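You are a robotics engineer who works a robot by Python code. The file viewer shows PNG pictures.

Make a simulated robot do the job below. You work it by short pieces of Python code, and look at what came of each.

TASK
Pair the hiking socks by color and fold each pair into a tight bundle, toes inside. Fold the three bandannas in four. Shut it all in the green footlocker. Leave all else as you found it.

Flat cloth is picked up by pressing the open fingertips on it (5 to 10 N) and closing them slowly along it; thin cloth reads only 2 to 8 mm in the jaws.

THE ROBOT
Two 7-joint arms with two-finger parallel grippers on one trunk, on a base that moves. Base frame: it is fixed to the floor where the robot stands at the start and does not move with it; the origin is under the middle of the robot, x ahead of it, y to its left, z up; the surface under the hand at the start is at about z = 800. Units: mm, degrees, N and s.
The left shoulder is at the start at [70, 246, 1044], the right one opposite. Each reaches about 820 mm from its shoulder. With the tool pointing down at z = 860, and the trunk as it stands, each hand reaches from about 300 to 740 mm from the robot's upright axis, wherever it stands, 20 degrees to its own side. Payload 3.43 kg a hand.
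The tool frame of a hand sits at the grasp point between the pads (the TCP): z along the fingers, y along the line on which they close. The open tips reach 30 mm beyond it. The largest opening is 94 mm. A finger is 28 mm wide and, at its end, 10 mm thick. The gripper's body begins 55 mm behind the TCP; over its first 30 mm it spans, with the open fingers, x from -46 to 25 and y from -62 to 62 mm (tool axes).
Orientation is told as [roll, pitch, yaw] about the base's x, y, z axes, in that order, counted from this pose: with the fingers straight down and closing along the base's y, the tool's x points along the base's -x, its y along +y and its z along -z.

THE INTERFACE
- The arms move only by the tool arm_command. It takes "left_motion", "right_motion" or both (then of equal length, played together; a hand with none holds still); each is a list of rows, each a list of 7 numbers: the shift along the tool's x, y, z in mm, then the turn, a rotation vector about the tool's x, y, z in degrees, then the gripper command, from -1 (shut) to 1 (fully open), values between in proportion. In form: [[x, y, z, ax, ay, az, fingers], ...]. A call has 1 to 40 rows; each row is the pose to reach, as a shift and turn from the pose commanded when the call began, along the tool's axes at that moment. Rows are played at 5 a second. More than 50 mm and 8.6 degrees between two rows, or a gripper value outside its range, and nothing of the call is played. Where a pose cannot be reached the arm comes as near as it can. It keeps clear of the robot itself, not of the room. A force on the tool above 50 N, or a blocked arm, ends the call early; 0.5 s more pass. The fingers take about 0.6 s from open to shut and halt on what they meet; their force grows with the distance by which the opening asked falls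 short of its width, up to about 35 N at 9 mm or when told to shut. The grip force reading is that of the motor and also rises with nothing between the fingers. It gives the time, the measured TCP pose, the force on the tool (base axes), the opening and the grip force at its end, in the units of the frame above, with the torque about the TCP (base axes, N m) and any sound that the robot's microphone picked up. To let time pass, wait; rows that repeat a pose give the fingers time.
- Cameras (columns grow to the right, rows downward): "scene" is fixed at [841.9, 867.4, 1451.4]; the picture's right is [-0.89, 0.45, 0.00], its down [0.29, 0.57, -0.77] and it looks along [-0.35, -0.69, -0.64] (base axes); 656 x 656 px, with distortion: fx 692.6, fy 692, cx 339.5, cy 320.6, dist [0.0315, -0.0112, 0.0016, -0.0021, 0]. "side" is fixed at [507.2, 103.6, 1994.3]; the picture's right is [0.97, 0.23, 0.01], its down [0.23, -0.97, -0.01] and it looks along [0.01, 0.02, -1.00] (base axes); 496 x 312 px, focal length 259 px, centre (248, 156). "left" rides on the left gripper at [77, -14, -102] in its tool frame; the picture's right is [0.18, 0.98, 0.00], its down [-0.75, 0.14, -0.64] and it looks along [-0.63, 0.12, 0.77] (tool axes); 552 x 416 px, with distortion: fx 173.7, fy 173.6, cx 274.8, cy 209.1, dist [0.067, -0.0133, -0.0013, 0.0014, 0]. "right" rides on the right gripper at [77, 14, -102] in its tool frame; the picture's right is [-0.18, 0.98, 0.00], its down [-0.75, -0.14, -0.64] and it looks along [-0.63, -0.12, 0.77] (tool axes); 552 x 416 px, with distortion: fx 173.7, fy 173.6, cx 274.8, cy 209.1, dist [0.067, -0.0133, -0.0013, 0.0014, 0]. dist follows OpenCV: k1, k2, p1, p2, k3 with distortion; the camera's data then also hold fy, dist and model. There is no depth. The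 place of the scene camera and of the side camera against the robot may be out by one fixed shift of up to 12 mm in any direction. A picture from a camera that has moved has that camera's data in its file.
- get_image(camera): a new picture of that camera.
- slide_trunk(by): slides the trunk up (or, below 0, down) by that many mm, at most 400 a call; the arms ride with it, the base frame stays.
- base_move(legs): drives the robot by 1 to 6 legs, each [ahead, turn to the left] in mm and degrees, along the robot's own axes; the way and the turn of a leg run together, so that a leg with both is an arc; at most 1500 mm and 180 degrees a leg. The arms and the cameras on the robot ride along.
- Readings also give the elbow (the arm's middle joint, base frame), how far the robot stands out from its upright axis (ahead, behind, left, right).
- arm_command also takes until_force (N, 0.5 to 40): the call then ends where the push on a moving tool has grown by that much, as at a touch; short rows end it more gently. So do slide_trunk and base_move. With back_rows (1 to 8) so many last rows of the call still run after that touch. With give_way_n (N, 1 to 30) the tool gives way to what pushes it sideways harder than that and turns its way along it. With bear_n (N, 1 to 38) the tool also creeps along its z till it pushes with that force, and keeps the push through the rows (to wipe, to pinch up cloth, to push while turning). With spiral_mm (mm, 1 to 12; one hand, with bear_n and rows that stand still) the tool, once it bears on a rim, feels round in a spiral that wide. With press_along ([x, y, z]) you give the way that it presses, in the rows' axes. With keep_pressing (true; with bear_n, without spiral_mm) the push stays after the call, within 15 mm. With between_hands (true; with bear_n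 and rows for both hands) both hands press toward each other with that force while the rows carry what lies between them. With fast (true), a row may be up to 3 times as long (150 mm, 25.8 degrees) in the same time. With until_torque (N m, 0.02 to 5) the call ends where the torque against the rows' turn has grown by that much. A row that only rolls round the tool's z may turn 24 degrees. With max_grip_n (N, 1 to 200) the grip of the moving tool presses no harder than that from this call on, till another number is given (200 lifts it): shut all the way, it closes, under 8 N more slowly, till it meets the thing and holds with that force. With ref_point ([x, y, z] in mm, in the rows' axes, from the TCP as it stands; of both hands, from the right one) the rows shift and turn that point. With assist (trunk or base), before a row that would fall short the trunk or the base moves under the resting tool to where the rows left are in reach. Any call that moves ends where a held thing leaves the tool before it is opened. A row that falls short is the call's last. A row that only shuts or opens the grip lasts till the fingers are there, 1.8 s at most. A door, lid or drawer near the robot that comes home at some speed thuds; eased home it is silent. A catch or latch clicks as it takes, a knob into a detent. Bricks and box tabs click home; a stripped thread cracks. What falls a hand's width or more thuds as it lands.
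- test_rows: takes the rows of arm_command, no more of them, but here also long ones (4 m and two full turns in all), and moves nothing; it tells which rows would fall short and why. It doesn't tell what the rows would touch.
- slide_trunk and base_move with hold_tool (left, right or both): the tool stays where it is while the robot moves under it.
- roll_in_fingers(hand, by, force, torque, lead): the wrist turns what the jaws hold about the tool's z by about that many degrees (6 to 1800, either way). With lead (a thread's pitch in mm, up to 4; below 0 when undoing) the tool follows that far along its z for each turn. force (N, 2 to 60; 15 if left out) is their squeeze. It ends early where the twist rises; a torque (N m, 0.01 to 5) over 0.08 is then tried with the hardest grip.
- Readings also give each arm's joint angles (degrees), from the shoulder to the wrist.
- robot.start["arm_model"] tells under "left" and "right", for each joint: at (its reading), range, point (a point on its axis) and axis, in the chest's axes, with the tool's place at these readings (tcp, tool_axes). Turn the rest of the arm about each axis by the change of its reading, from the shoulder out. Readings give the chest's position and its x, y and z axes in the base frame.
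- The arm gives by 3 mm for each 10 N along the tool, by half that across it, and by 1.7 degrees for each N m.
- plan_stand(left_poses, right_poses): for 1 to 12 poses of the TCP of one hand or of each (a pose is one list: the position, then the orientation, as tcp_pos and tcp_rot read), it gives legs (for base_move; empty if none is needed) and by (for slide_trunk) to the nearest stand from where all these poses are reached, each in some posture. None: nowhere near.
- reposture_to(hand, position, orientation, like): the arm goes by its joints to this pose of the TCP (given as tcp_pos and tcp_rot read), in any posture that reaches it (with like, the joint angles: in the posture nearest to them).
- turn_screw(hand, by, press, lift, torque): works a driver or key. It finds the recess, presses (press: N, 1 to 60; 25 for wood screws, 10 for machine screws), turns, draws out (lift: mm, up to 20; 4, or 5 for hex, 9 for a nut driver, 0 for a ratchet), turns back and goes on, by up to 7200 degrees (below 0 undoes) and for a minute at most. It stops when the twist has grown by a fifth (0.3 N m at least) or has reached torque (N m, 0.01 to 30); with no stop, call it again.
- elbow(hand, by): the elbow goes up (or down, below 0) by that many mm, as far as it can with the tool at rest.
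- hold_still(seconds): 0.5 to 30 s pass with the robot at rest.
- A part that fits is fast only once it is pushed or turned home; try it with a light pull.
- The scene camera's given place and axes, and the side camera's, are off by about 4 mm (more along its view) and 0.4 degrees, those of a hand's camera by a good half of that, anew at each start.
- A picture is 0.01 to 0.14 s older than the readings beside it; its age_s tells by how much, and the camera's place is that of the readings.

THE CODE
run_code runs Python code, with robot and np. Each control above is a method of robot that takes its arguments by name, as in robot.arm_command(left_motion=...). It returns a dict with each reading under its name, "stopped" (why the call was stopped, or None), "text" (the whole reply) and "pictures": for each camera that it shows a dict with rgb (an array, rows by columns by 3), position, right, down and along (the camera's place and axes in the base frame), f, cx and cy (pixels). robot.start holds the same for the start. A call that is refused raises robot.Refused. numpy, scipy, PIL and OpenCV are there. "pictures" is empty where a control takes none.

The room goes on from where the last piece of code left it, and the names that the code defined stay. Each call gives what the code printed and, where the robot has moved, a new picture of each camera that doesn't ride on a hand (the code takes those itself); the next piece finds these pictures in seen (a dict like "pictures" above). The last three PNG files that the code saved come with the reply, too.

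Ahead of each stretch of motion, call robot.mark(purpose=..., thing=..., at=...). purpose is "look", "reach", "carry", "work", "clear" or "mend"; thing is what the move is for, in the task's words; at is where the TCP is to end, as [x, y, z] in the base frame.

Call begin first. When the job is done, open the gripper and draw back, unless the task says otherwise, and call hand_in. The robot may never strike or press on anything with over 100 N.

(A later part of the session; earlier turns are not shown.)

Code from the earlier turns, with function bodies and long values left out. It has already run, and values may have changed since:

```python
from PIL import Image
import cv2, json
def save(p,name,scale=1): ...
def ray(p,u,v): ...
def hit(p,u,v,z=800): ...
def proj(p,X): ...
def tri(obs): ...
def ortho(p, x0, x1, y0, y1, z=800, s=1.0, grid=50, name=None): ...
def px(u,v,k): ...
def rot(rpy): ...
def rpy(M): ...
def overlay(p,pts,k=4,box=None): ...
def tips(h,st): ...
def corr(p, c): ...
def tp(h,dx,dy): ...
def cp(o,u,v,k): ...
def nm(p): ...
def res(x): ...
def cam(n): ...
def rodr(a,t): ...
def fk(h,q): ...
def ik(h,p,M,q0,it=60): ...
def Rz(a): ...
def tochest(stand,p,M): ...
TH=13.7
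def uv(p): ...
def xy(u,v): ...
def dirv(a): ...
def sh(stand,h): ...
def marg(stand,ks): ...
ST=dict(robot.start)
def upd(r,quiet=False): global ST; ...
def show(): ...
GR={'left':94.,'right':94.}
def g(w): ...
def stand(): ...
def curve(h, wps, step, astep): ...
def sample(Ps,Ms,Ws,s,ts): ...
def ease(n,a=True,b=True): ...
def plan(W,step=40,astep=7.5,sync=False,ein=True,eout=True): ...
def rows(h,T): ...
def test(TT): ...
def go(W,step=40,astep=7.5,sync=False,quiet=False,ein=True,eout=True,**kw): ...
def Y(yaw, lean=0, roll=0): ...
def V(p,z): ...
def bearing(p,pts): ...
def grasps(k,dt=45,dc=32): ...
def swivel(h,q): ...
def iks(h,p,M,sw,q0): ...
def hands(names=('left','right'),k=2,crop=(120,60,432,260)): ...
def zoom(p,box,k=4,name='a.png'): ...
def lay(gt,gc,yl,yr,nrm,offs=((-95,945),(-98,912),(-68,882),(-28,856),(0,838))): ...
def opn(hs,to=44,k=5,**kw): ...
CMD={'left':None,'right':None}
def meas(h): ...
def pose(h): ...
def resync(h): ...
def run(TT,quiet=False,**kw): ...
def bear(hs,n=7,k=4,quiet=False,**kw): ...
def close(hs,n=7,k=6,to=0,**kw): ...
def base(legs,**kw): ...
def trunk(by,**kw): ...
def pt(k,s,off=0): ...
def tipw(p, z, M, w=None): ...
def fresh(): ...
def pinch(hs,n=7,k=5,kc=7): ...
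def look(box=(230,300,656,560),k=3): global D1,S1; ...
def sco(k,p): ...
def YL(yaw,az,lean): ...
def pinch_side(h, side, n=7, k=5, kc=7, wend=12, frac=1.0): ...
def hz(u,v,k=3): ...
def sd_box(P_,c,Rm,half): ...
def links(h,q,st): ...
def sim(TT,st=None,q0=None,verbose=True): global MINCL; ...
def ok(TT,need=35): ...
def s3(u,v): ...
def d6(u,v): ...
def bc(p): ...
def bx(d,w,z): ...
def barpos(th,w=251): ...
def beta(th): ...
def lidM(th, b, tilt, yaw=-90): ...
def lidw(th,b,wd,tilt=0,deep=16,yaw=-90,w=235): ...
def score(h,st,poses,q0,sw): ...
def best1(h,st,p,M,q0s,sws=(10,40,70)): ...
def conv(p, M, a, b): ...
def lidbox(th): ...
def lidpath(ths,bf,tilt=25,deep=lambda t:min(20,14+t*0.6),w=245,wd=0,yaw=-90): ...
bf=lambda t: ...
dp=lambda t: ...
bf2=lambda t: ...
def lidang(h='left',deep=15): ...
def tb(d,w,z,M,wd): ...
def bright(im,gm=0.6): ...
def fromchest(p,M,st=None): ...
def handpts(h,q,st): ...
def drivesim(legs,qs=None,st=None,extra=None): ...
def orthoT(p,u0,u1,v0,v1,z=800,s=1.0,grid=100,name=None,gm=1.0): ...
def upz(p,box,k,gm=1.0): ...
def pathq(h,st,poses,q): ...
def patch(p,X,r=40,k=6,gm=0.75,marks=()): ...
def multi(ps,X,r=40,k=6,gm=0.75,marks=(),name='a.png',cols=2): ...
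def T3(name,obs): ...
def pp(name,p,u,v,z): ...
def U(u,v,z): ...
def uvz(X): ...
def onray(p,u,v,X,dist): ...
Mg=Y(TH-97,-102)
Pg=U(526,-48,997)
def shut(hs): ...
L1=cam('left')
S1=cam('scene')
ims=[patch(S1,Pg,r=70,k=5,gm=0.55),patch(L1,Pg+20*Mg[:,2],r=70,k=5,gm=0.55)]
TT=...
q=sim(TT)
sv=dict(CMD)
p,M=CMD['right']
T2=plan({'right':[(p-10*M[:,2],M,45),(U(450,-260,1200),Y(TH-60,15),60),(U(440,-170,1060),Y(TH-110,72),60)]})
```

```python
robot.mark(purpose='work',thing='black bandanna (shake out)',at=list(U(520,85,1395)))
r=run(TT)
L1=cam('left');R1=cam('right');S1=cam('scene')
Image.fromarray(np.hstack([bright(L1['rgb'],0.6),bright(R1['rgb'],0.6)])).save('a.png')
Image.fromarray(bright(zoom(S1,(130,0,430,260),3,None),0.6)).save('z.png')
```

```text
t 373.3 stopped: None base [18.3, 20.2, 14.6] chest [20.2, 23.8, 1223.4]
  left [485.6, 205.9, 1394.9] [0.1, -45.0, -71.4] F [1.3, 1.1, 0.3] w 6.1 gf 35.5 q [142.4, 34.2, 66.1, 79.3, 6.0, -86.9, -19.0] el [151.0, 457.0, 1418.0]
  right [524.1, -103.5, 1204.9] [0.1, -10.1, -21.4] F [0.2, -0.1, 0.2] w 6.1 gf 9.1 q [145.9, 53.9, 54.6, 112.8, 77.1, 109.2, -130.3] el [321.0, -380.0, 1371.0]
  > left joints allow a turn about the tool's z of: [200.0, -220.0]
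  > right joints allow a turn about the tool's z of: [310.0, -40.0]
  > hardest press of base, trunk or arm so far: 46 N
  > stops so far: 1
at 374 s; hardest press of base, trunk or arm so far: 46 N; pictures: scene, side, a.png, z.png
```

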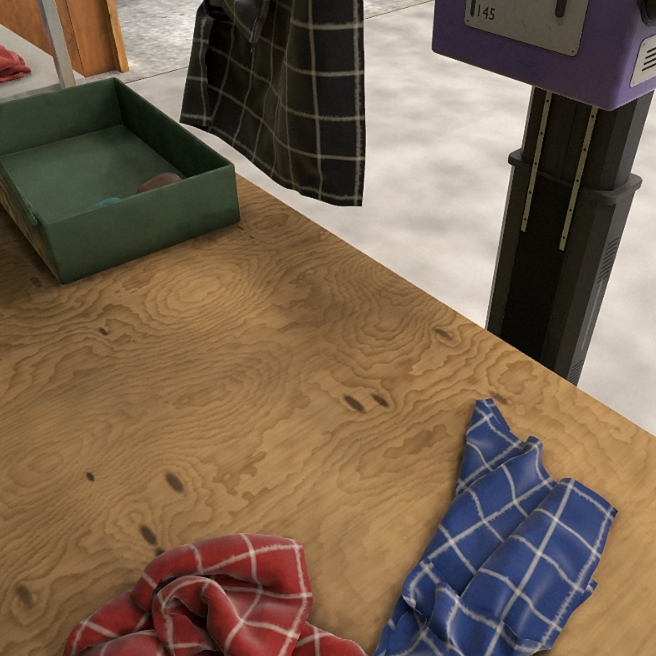

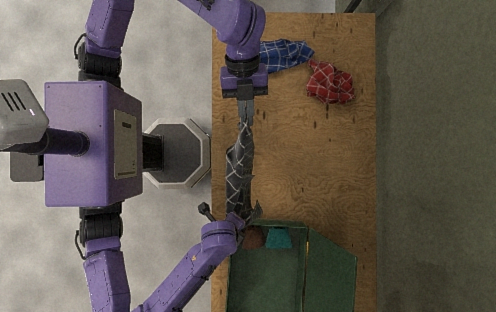

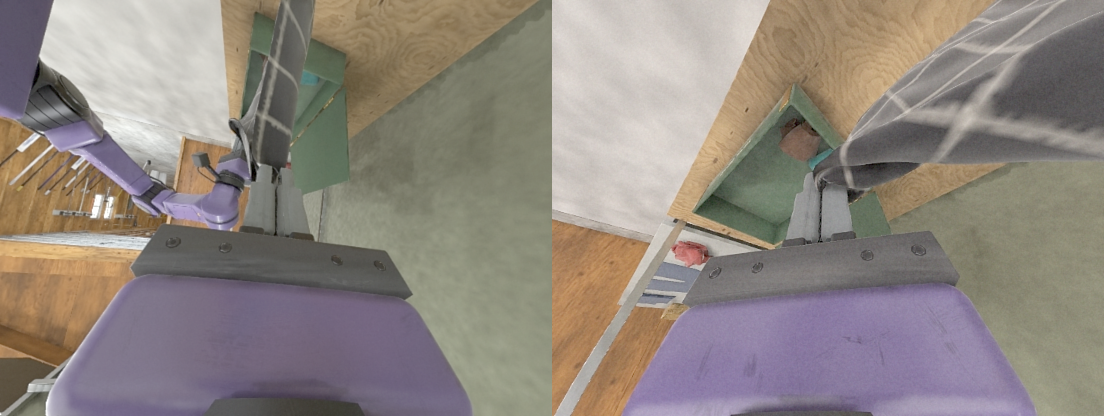

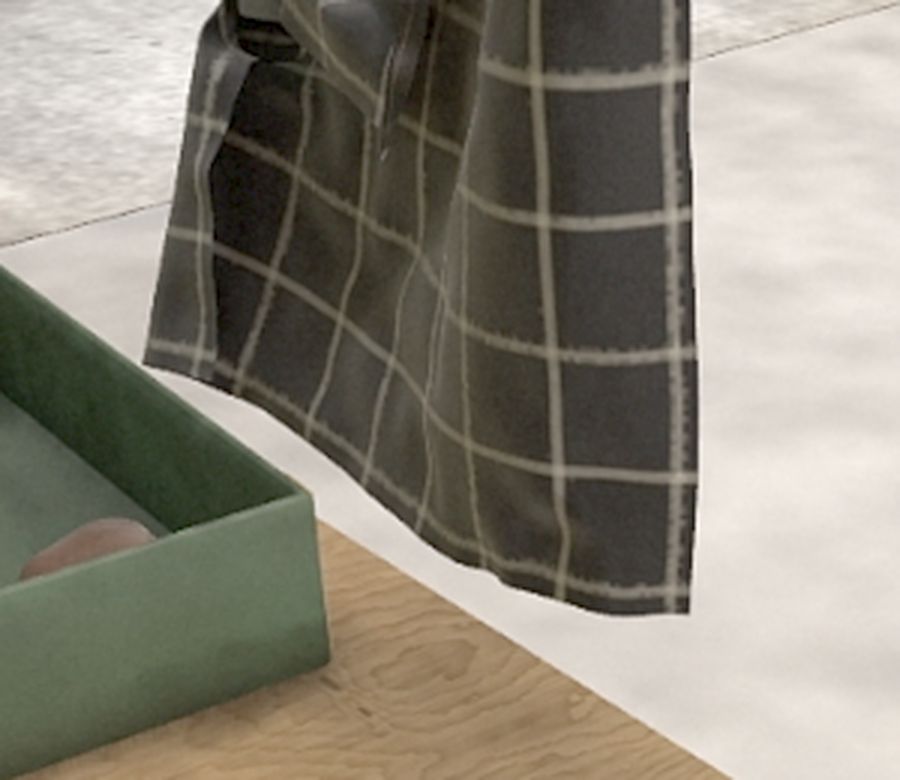

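```python
p,M=pose('right')
T2=plan({'right':[(p-6*M[:,2],M,48),(U(470,-262,1225),Y(TH-45,0),60),(U(435,-235,1150),Y(TH-80,40),60),(U(440,-150,1060),Y(TH-110,72),60)]})
if ok(T2):
    robot.mark(purpose='reach',thing='second corner of the black bandanna',at=list(U(440,-150,1060)))
    run(T2)
    R1=cam('right');S1=cam('scene')
    Image.fromarray(cv2.resize(bright(R1['rgb'][:300,80:470],0.6),None,fx=2.6,fy=2.6,interpolation=cv2.INTER_CUBIC)).save('a.png')
    Image.fromarray(bright(zoom(S1,(200,0,460,340),3,None),0.6)).save('z.png')
```

```text
right n 20 maxerr 0.2 qend [123.  92.  37. 132. 145.  31. -93.] qmin [ 123.   54.   37.  105.   77.   31. -134.] qmax [149.  94.  55. 132. 145. 120. -84.] clear locker 154 elbow end [ 240. -473. 1207.]
TEST every row is in reach
t 381.2 stopped: None base [18.3, 20.2, 14.6] chest [20.1, 23.6, 1223.4]
  left [485.4, 205.3, 1395.4] [0.1, -45.1, -71.4] F [1.6, 1.5, 0.2] w 6.1 gf 35.0 q [142.4, 34.2, 66.1, 79.3, 6.1, -86.9, -19.1] el [151.0, 457.0, 1418.0]
  right [463.1, -41.8, 1060.4] [0.2, 72.1, -96.2] F [0.0, 0.4, 0.8] w 60.5 gf 0.0 q [124.5, 92.5, 35.5, 131.7, 145.0, 30.8, -93.1] el [239.0, -474.0, 1206.1]
  > right joints allow a turn about the tool's z of: [260.0, -80.0]
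  > hardest press of base, trunk or arm so far: 46 N
  > stops so far: 1
at 381 s; hardest press of base, trunk or arm so far: 46 N; pictures: scene, side, a.png, z.png
```

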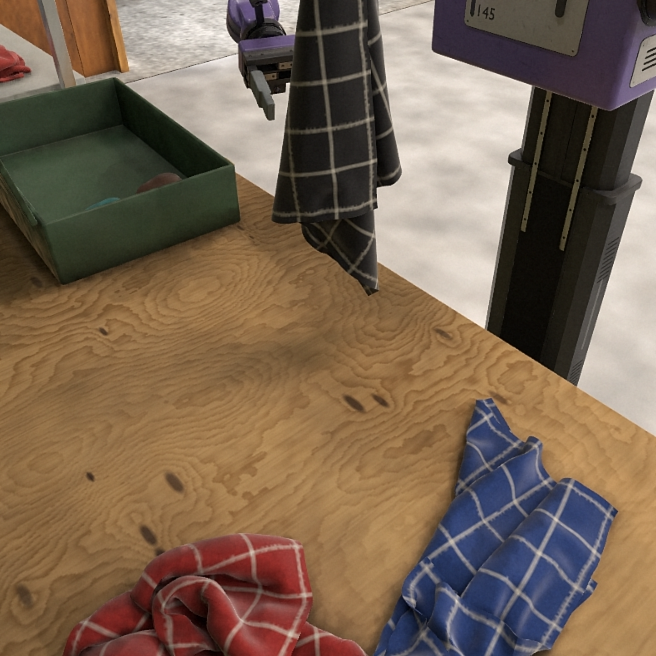

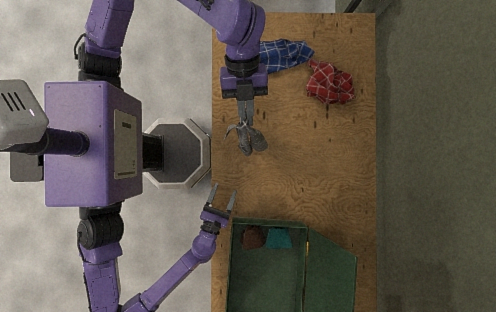

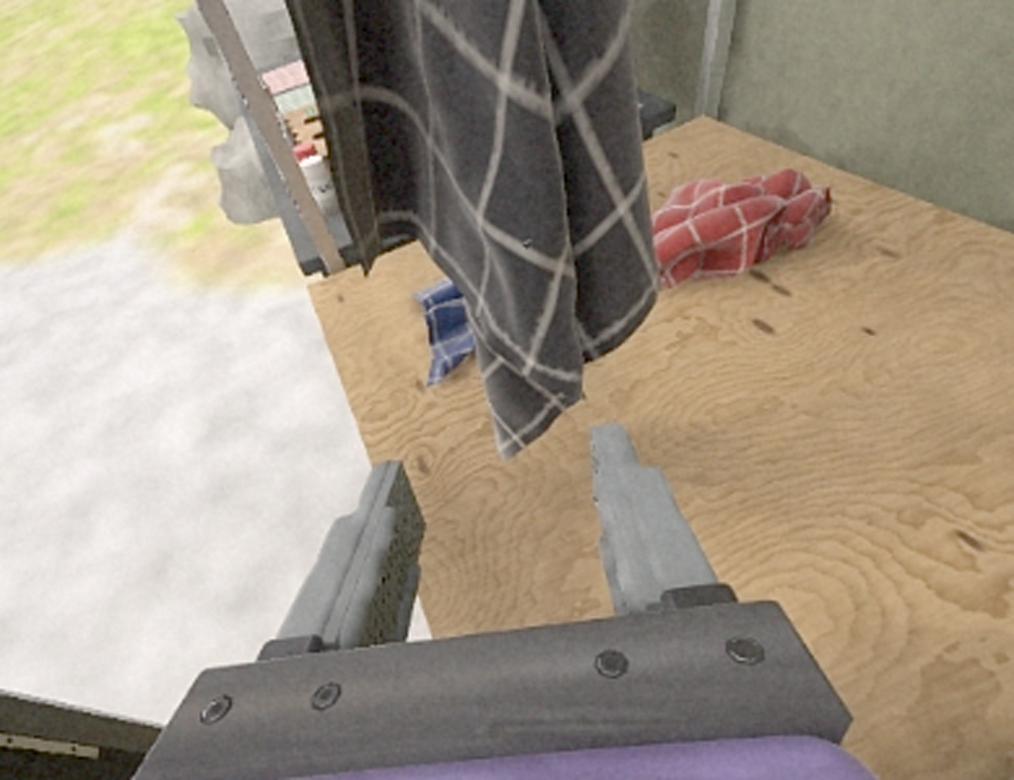

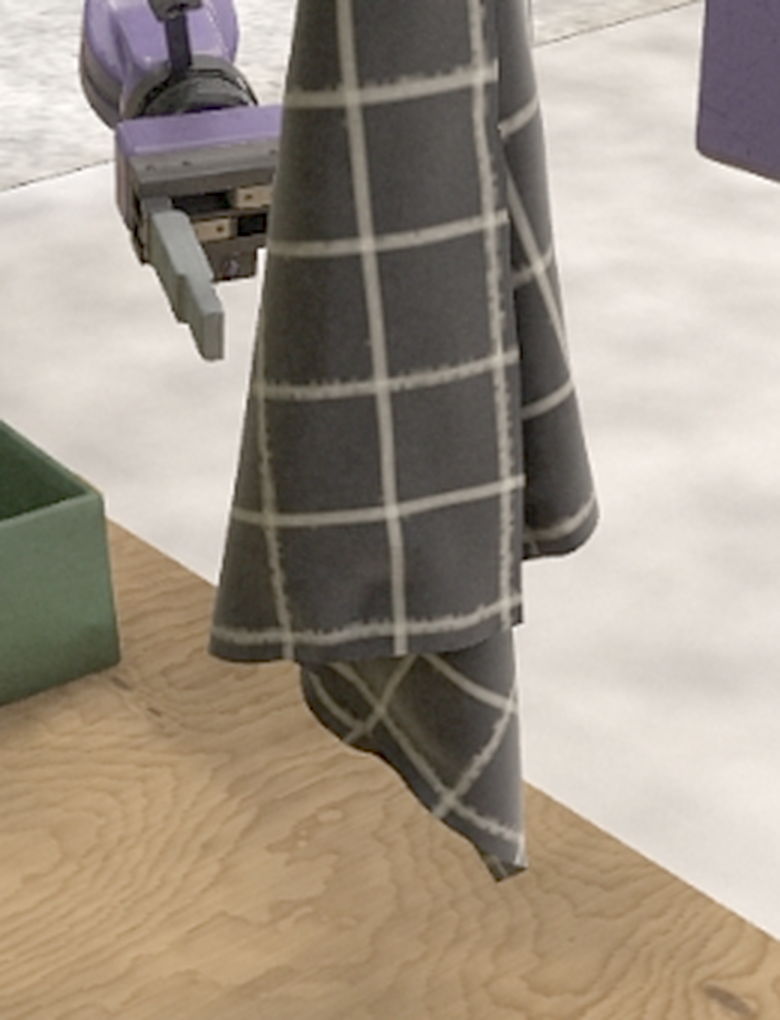

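```python
R1=cam('right');S1=cam('scene');D1=cam('side');L1=cam('left')
X0=U(455,20,1010)
ims=[patch(R1,X0,r=70,k=5,gm=0.55),patch(D1,X0+[0,20,0],r=35,k=10,gm=0.7)]
Image.fromarray(np.hstack(ims)).save('a.png')
Image.fromarray(bright(zoom(S1,(200,0,460,340),3,None),0.6)).save('z.png')
Image.fromarray(cv2.resize(bright(L1['rgb'][:300,80:470],0.6),None,fx=2,fy=2,interpolation=cv2.INTER_CUBIC)).save('b.png')
```

```text
at 385 s; hardest press of base, trunk or arm so far: 46 N; pictures: a.png, z.png, b.png
```

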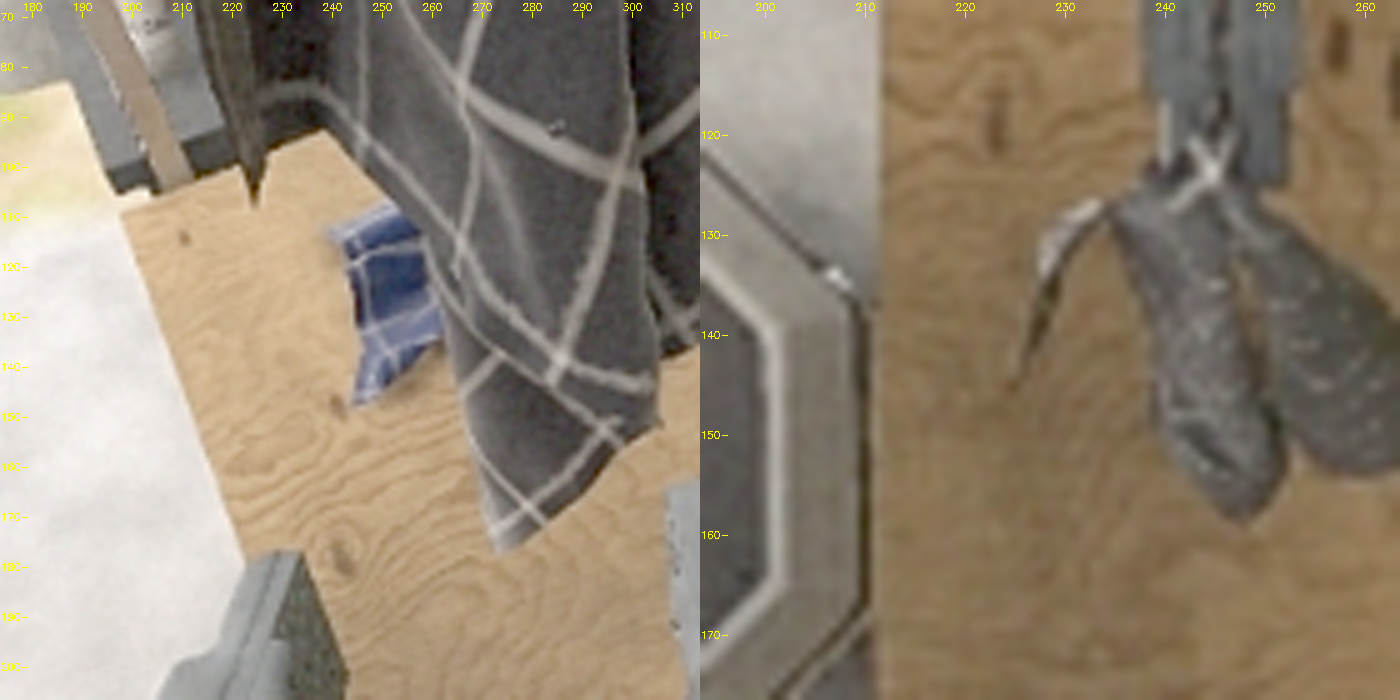

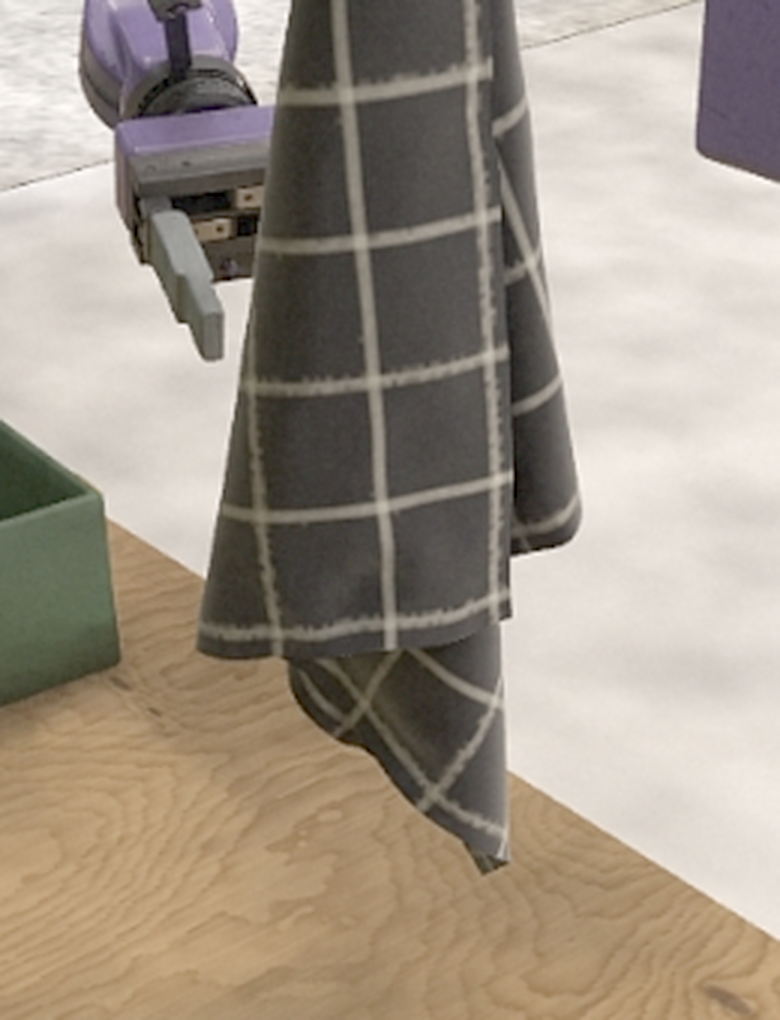

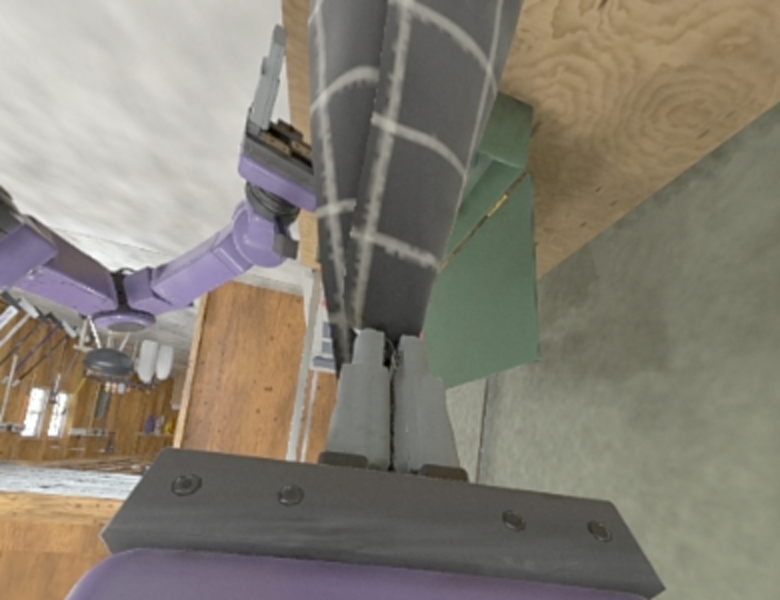

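```python
Xc=T3('B tip',[(R1,224.3,108),(D1,225,145.5)])
for uvp in ((227,135),(229,130),(233,127)): pp('flap',D1,*uvp,Xc[2])
p,M=meas('left');print('left tips',uvz(p+30*M[:,2]),np.linalg.norm(p+30*M[:,2]-Xc))
T3('bottom tip',[(R1,274,176),(S1,362.5,291)])
```

```text
B tip uv [445.  25.] z 1054.5 [0.6, 0.6]
flap [453.  63.] 1054.5
flap [460.  81.] 1054.5
flap [475.  92.] 1054.5
left tips [ 522.   63. 1374.] 331.16105601910084
bottom tip uv [494.  68.] z 858.3 [1.1, 1.1]
at 385 s; hardest press of base, trunk or arm so far: 46 N; pictures: none, as the robot has not moved
```

```python
Mg=Y(TH-102,88);Pg=U(449,23,1070)
TT=plan({'right':[(Pg-75*Mg[:,2],Mg,50),(Pg,Mg,50)]},step=32)
if ok(TT):
    robot.mark(purpose='reach',thing='second corner of the black bandanna',at=list(Pg))
    run(TT)
    R1=cam('right');D1=cam('side')
    ims=[patch(R1,Pg+20*Mg[:,2],r=70,k=5,gm=0.55),patch(D1,Pg,r=35,k=10,gm=0.7)]
    Image.fromarray(np.hstack(ims)).save('a.png')
```

```text
right n 8 maxerr 0.5 qend [ 46.  56. 110. 123. 146.  16. -94.] qmin [  29.   56.   33.  123.  146.   16. -112.] qmax [125.  89. 127. 131. 161.  31. -94.] clear locker 128 elbow end [ 340. -382. 1102.]
TEST every row is in reach
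t 391.3 stopped: None base [18.3, 20.2, 14.6] chest [20.1, 23.5, 1223.3]
  left [485.4, 205.2, 1395.4] [0.1, -45.1, -71.5] F [1.6, 0.7, 0.0] w 6.1 gf 34.9 q [142.4, 34.2, 66.1, 79.3, 6.1, -86.9, -19.0] el [151.0, 457.0, 1418.0]
  right [430.8, 128.6, 1070.4] [1.3, 88.0, -87.0] F [0.7, 0.1, 0.5] w 51.1 gf 0.0 q [43.0, 55.9, 113.3, 123.5, 140.4, 17.1, -89.4] el [336.0, -381.0, 1096.0]
  > right joints allow a turn about the tool's z of: [280.0, -100.0]
  > hardest press of base, trunk or arm so far: 46 N
  > stops so far: 1
at 392 s; hardest press of base, trunk or arm so far: 46 N; pictures: scene, side, a.png
```

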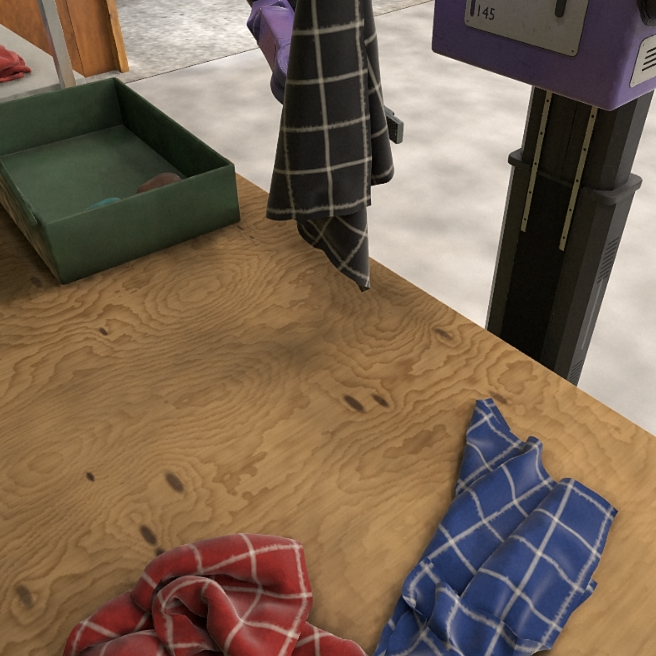

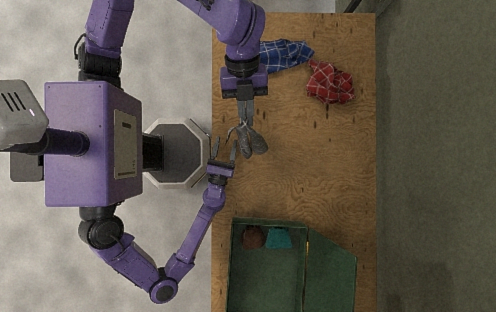

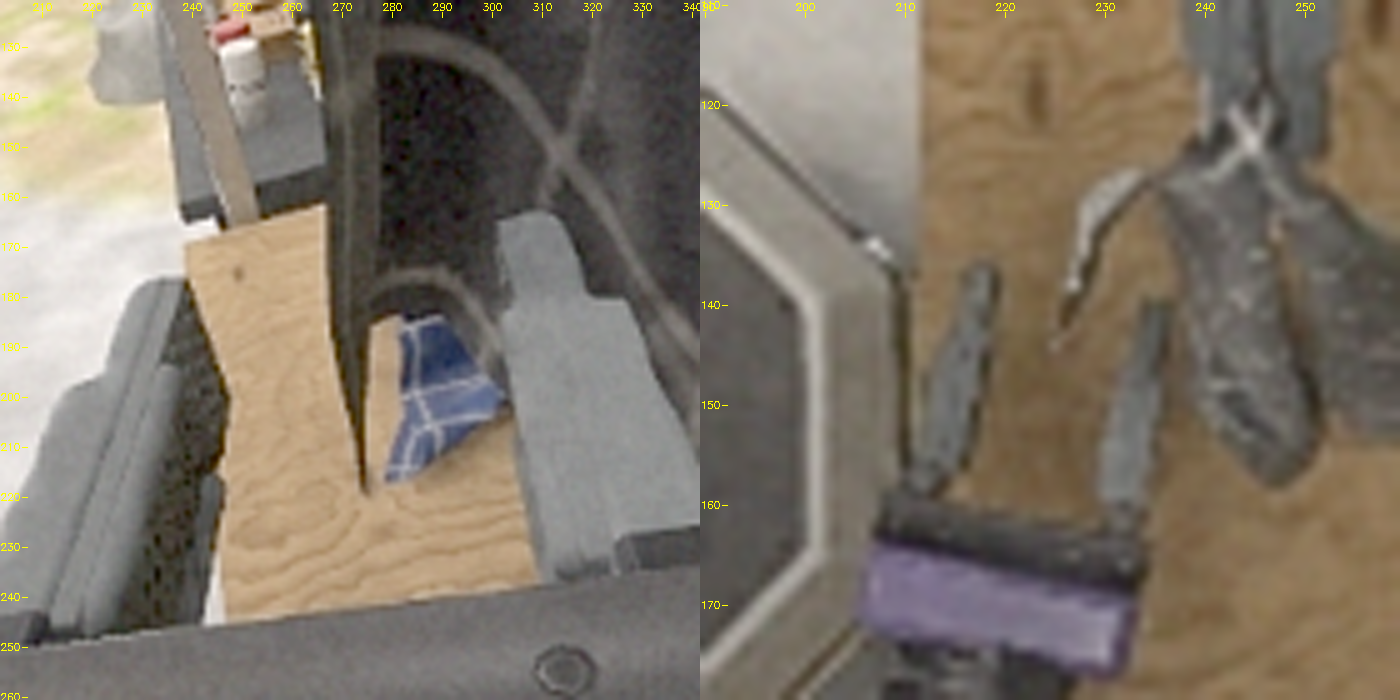

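```python
fresh();show()
R1=cam('right');D1=cam('side')
ims=[patch(R1,Pg+20*Mg[:,2],r=70,k=5,gm=0.55),patch(D1,Pg,r=35,k=10,gm=0.7)]
Image.fromarray(np.hstack(ims)).save('a.png')
X=T3('B tip',[(R1,274.3,219.5),(D1,225,144.5)])
p,M=meas('right');print('in tool',M.T@(X-p))
```

```text
t 391.3 stopped: None base [18.3, 20.2, 14.6] chest [20.1, 23.5, 1223.3]
  left [485.4, 205.2, 1395.4] [0.1, -45.1, -71.5] F [1.6, 0.7, 0.0] w 6.1 gf 34.9 q [142.4, 34.2, 66.1, 79.3, 6.1, -86.9, -19.0] el [151.0, 457.0, 1418.0]
  right [430.8, 128.6, 1070.4] [1.3, 88.0, -87.0] F [0.7, 0.1, 0.5] w 51.1 gf 0.0 q [43.0, 55.9, 113.3, 123.5, 140.4, 17.1, -89.4] el [336.0, -381.0, 1096.0]
  > right joints allow a turn about the tool's z of: [280.0, -100.0]
  > hardest press of base, trunk or arm so far: 46 N
  > stops so far: 1
B tip uv [447.  28.] z 1052.2 [1.4, 1.4]
in tool [-18.   -3.4   5.4]
at 395 s; hardest press of base, trunk or arm so far: 46 N; pictures: a.png
```

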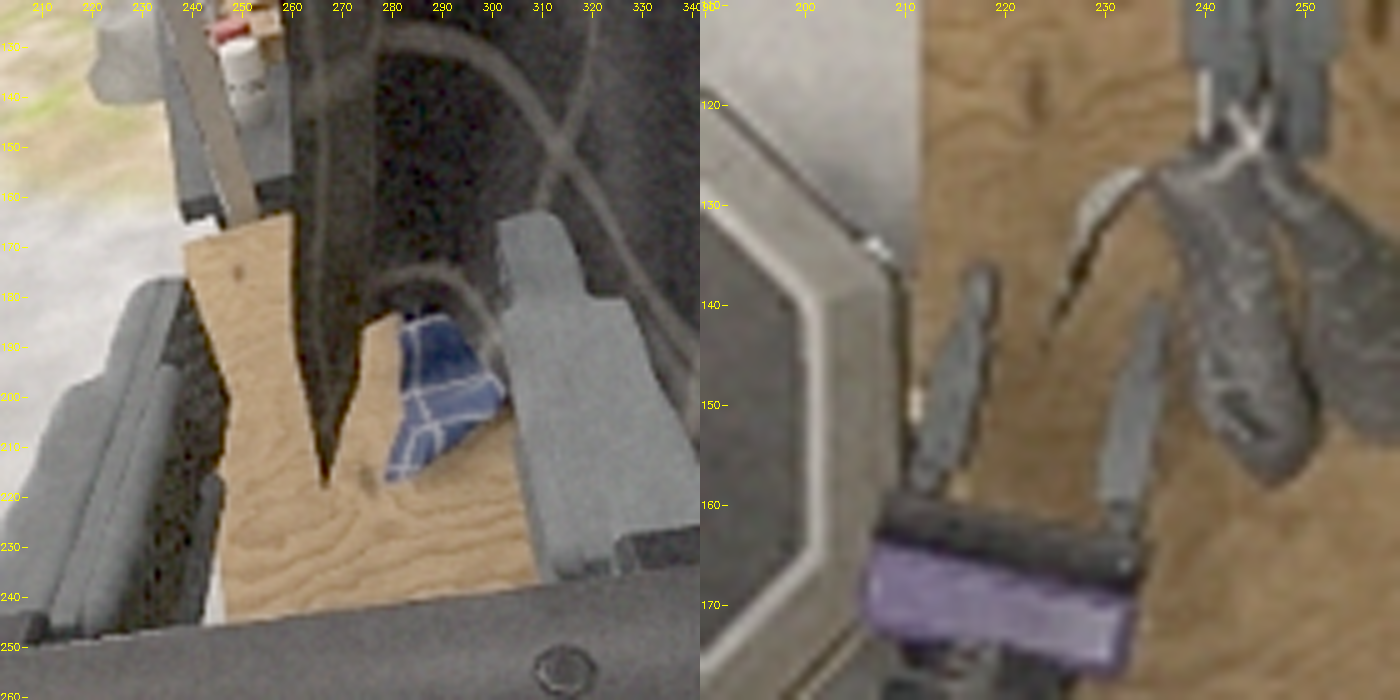

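```python
shut(['right'])
VC=20
def HM(tilt,yaw=-90): return YL(TH+yaw,TH+180,tilt)   # fingers down, closing along u, wrist leaning toward the robot
def two(u,z,tilt,half=163,w=0,vc=None):
    vc=VC if vc is None else vc;M=HM(tilt)
    return {'left':tipw(xy(u,vc+half),z,M,w),'right':tipw(xy(u,vc-half),z,M,w)}
def seq(*ws): return {h:[w[h] for w in ws] for h in('left','right')}
W=seq(two(425,1190,15,160))
W['left'].insert(0,(U(480,150,1320),Y(TH-88,-25),0));W['right'].insert(0,(U(445,-70,1130),Y(TH-97,50),0))
TT=plan(W,sync=True)
print(np.linalg.norm(TT['left'][0]-TT['right'][0],axis=1).round(0))
q=sim(TT);test(TT)
```

```text
t 398.6 [('right', 1.8, 35.0)] None
[330. 318. 307. 301. 296. 293. 291. 291. 294. 299. 305. 312. 317. 320.]
left n 14 maxerr 0.5 qend [161.  46.  51. 126. -30. -90.  -2.] qmin [143.  35.  51.  80. -30. -98. -19.] qmax [161.  46.  65. 126.   6. -89.  -2.] clear postL 227 elbow end [  66.  486. 1424.]
right n 14 maxerr 0.2 qend [134.  55.  79. 127.  75. 111. -55.] qmin [ 51.  55.  79. 125.  75.  18. -83.] qmax [134.  69. 108. 128. 138. 111. -48.] clear locker 159 elbow end [ 340. -377. 1351.]
TEST every row is in reach
at 399 s; hardest press of base, trunk or arm so far: 46 N; pictures: scene, side
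```

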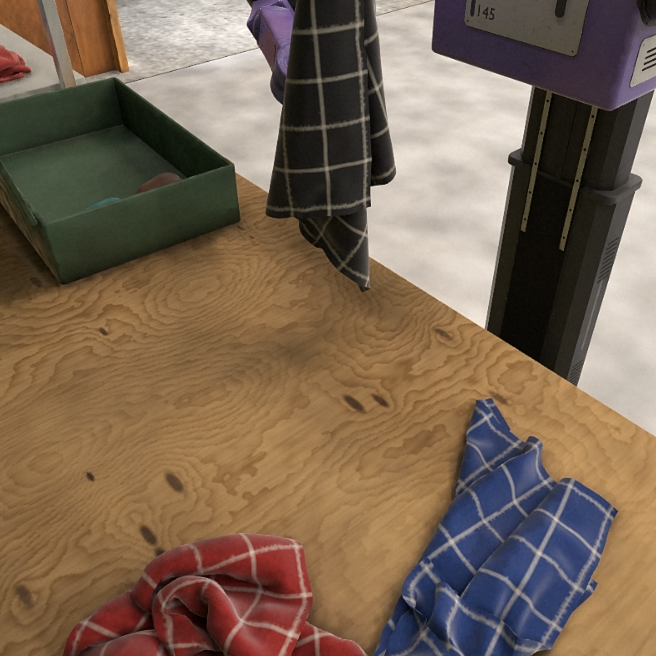

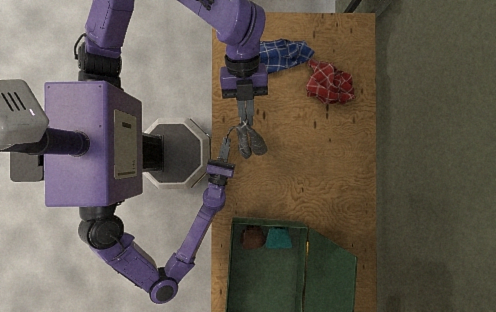

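```python
robot.mark(purpose='work',thing='black bandanna (spread)',at=list(W['right'][-1][0]))
r=run(TT)
L1=cam('left');R1=cam('right');S1=cam('scene');D1=cam('side')
Image.fromarray(np.hstack([bright(L1['rgb'],0.6),bright(R1['rgb'],0.6)])).save('a.png')
Image.fromarray(bright(zoom(S1,(200,0,560,400),3,None),0.6)).save('z.png')
```

```text
t 402.2 stopped: None base [18.3, 20.2, 14.6] chest [20.3, 23.8, 1223.9]
  left [362.5, 274.5, 1219.5] [14.8, 0.0, -76.5] F [0.2, 1.2, -0.2] w 6.1 gf 35.2 q [153.2, 49.1, 58.9, 125.6, -31.8, -95.8, 3.3] el [80.0, 503.0, 1403.0]
  right [438.8, -37.7, 1218.6] [14.9, 0.2, -76.6] F [0.1, 0.3, -0.7] w 1.8 gf 35.2 q [132.0, 55.7, 81.2, 126.9, 73.4, 112.4, -55.4] el [343.0, -377.0, 1346.0]
  > left joints allow a turn about the tool's z of: [230.0, -180.0]
  > right joints allow a turn about the tool's z of: [260.0, -110.0]
  > hardest press of base, trunk or arm so far: 46 N
  > stops so far: 1
at 403 s; hardest press of base, trunk or arm so far: 46 N; pictures: scene, side, a.png, z.png
```

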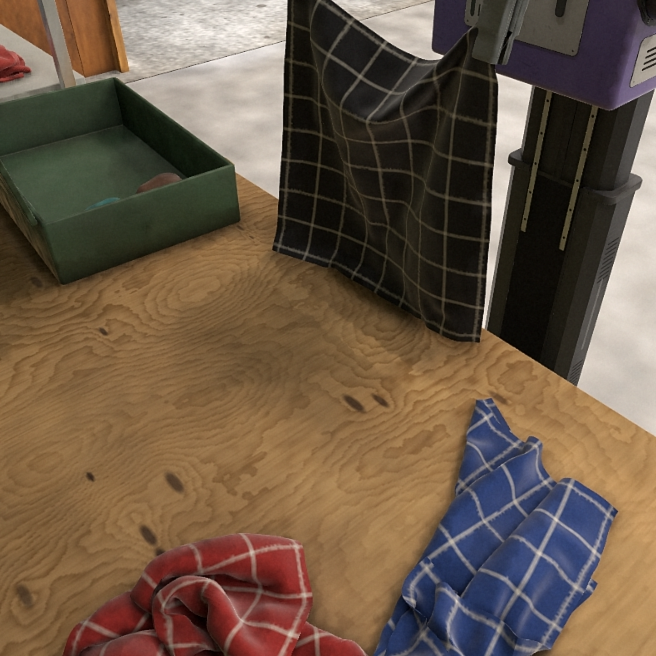

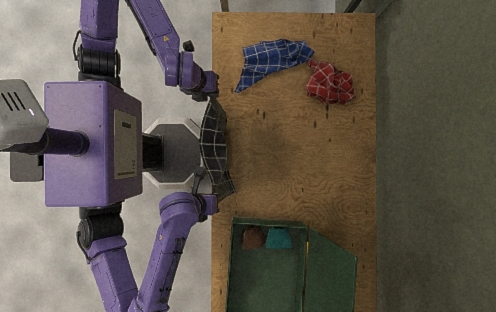

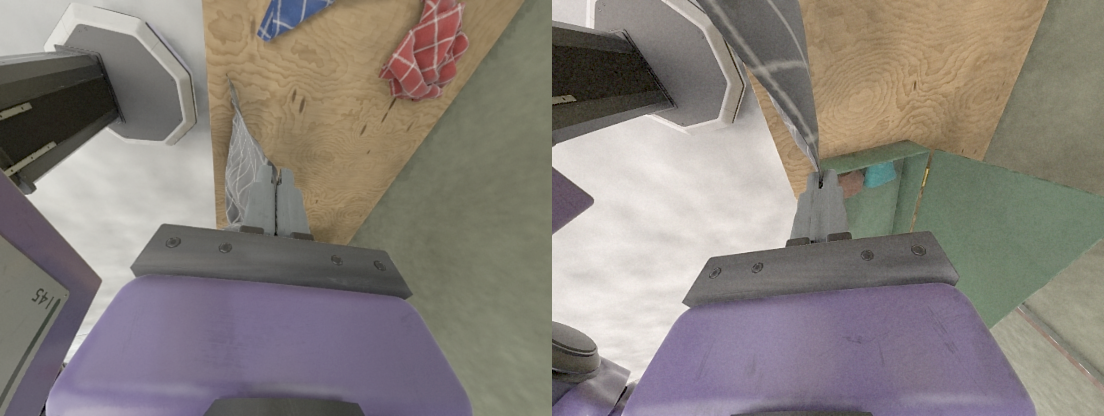

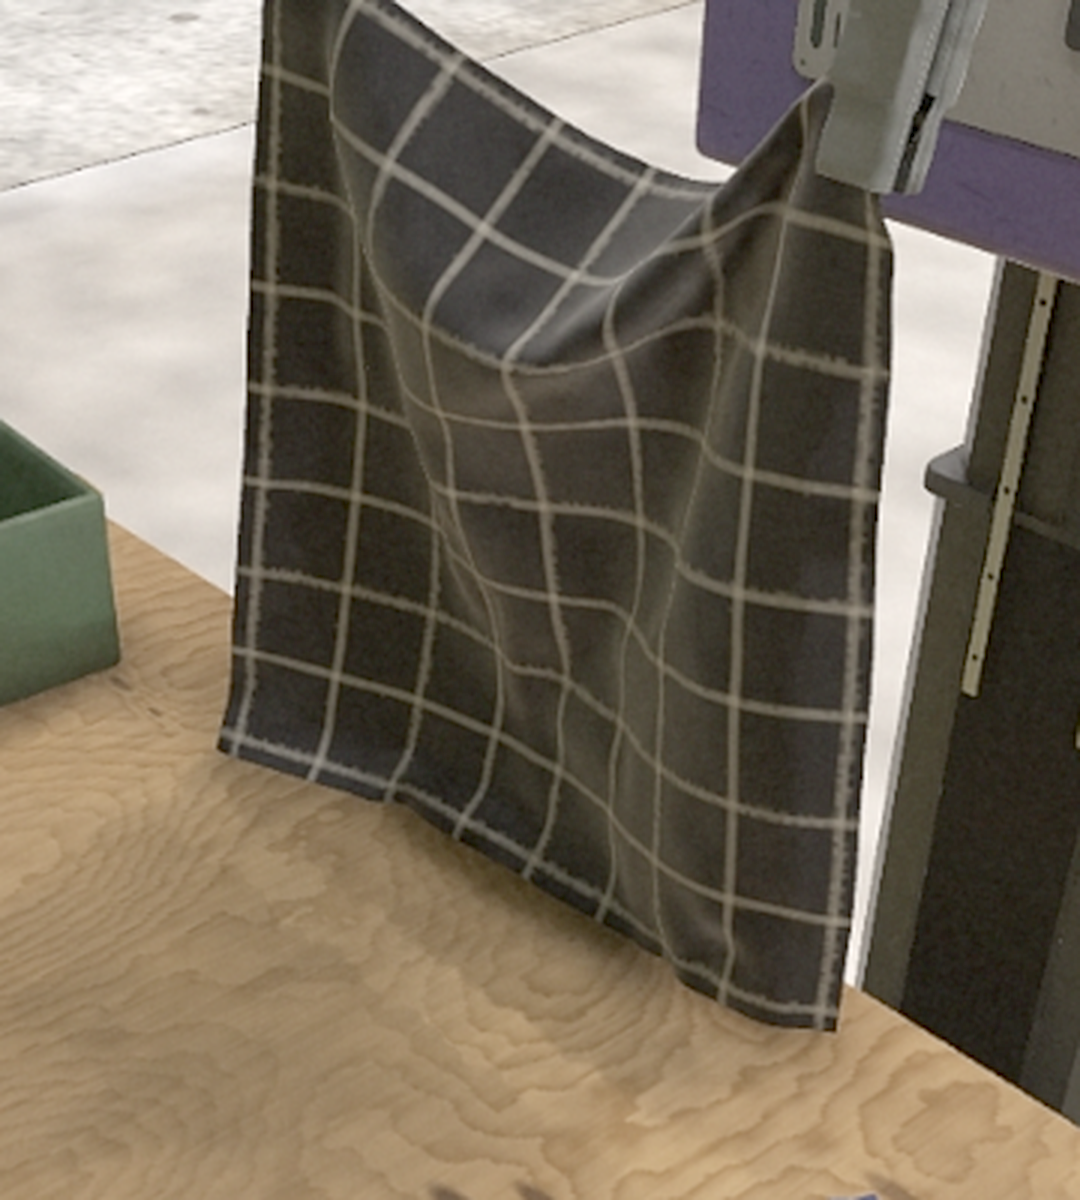

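```python
S1=cam('scene');D1=cam('side');L1=cam('left')
ims=[patch(L1,U(420,200,830),r=35,k=7,gm=0.6),patch(D1,U(430,-160,830),r=35,k=7,gm=0.7),patch(S1,U(420,200,830),r=35,k=7,gm=0.6),patch(S1,U(450,-160,830),r=35,k=7,gm=0.7)]
Image.fromarray(np.vstack([np.hstack(ims[:2]),np.hstack(ims[2:])])).save('a.png')
a=T3('BL',[(S1,478.5,343),(L1,229,79)]);b=T3('BR',[(S1,272.5,250),(D1,234,192)]);print(np.linalg.norm(a-b))
```

```text
BL uv [409. 210.] z 809.2 [3.6, 3.6]
BR uv [ 469. -179.] z 791.5 [2.4, 2.4]
394.16369695850983
at 406 s; hardest press of base, trunk or arm so far: 46 N; pictures: a.png
```

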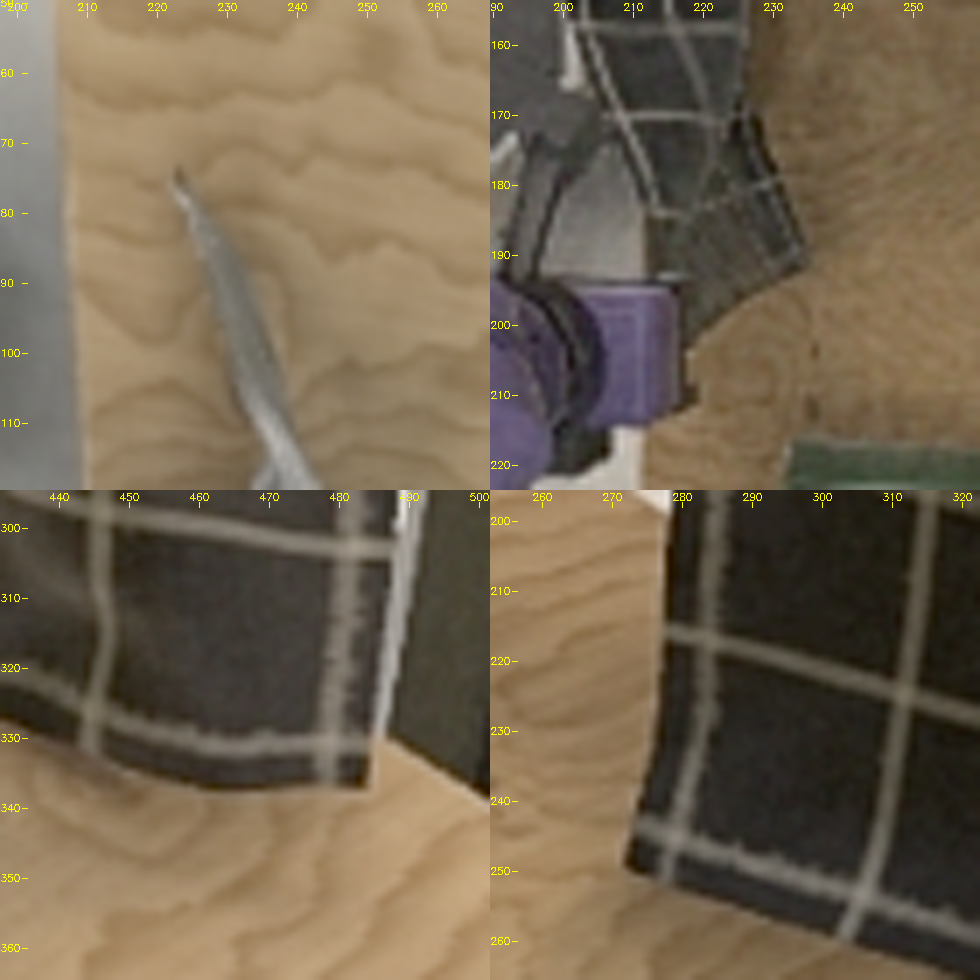

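```python
W=seq(two(392,1200,8,179),two(440,1183,12,180),two(495,1150,16,180),two(565,1100,22,180),two(630,1045,27,180),two(690,985,32,180),two(742,905,36,180))
TT=plan(W,step=30,sync=True)
if ok(TT):
    robot.mark(purpose='work',thing='black bandanna (lay flat)',at=list(W['right'][-1][0]))
    r=run(TT)
    S1=cam('scene');D1=cam('side')
    a=orthoT(S1,360,820,-260,300,z=802,s=1.8,grid=50,name='a.png',gm=0.6)
    zoom(D1,(190,80,340,230),6,'z.png')
```

```text
left n 19 maxerr 0.2 qend [ 97.  24.  53.  71. -97. -43. -14.] qmin [  97.   24.   53.   71.  -97. -104.  -14.] qmax [157.  52.  58. 126. -21. -43.   4.] clear table 181 elbow end [ 268.  441. 1239.]
right n 19 maxerr 0.2 qend [ 87.  31.  71.  73.  46.  54. -43.] qmin [ 87.  31.  71.  73.  46.  54. -62.] qmax [135.  59.  81. 127.  78. 120. -43.] clear locker 135 elbow end [ 434. -255. 1199.]
TEST every row is in reach
t 413.2 stopped: None base [18.3, 20.2, 14.6] chest [20.4, 24.0, 1223.4]
  left [654.4, 367.1, 928.4] [35.8, 0.1, -76.1] F [-0.5, 1.0, -0.2] w 6.1 gf 34.2 q [96.9, 24.3, 53.2, 71.4, -97.5, -43.9, -13.5] el [267.0, 442.0, 1239.0]
  right [741.2, 16.0, 929.0] [35.8, 0.1, -76.3] F [-0.4, -0.2, 0.9] w 1.8 gf 35.0 q [86.9, 31.4, 70.9, 73.2, 46.3, 54.0, -43.5] el [434.0, -255.0, 1199.0]
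  > left joints allow a turn about the tool's z of: [160.0, -190.0]
  > right joints allow a turn about the tool's z of: [260.0, -140.0]
  > hardest press of base, trunk or arm so far: 46 N
  > stops so far: 1
at 413 s; hardest press of base, trunk or arm so far: 46 N; pictures: scene, side, a.png, z.png
```

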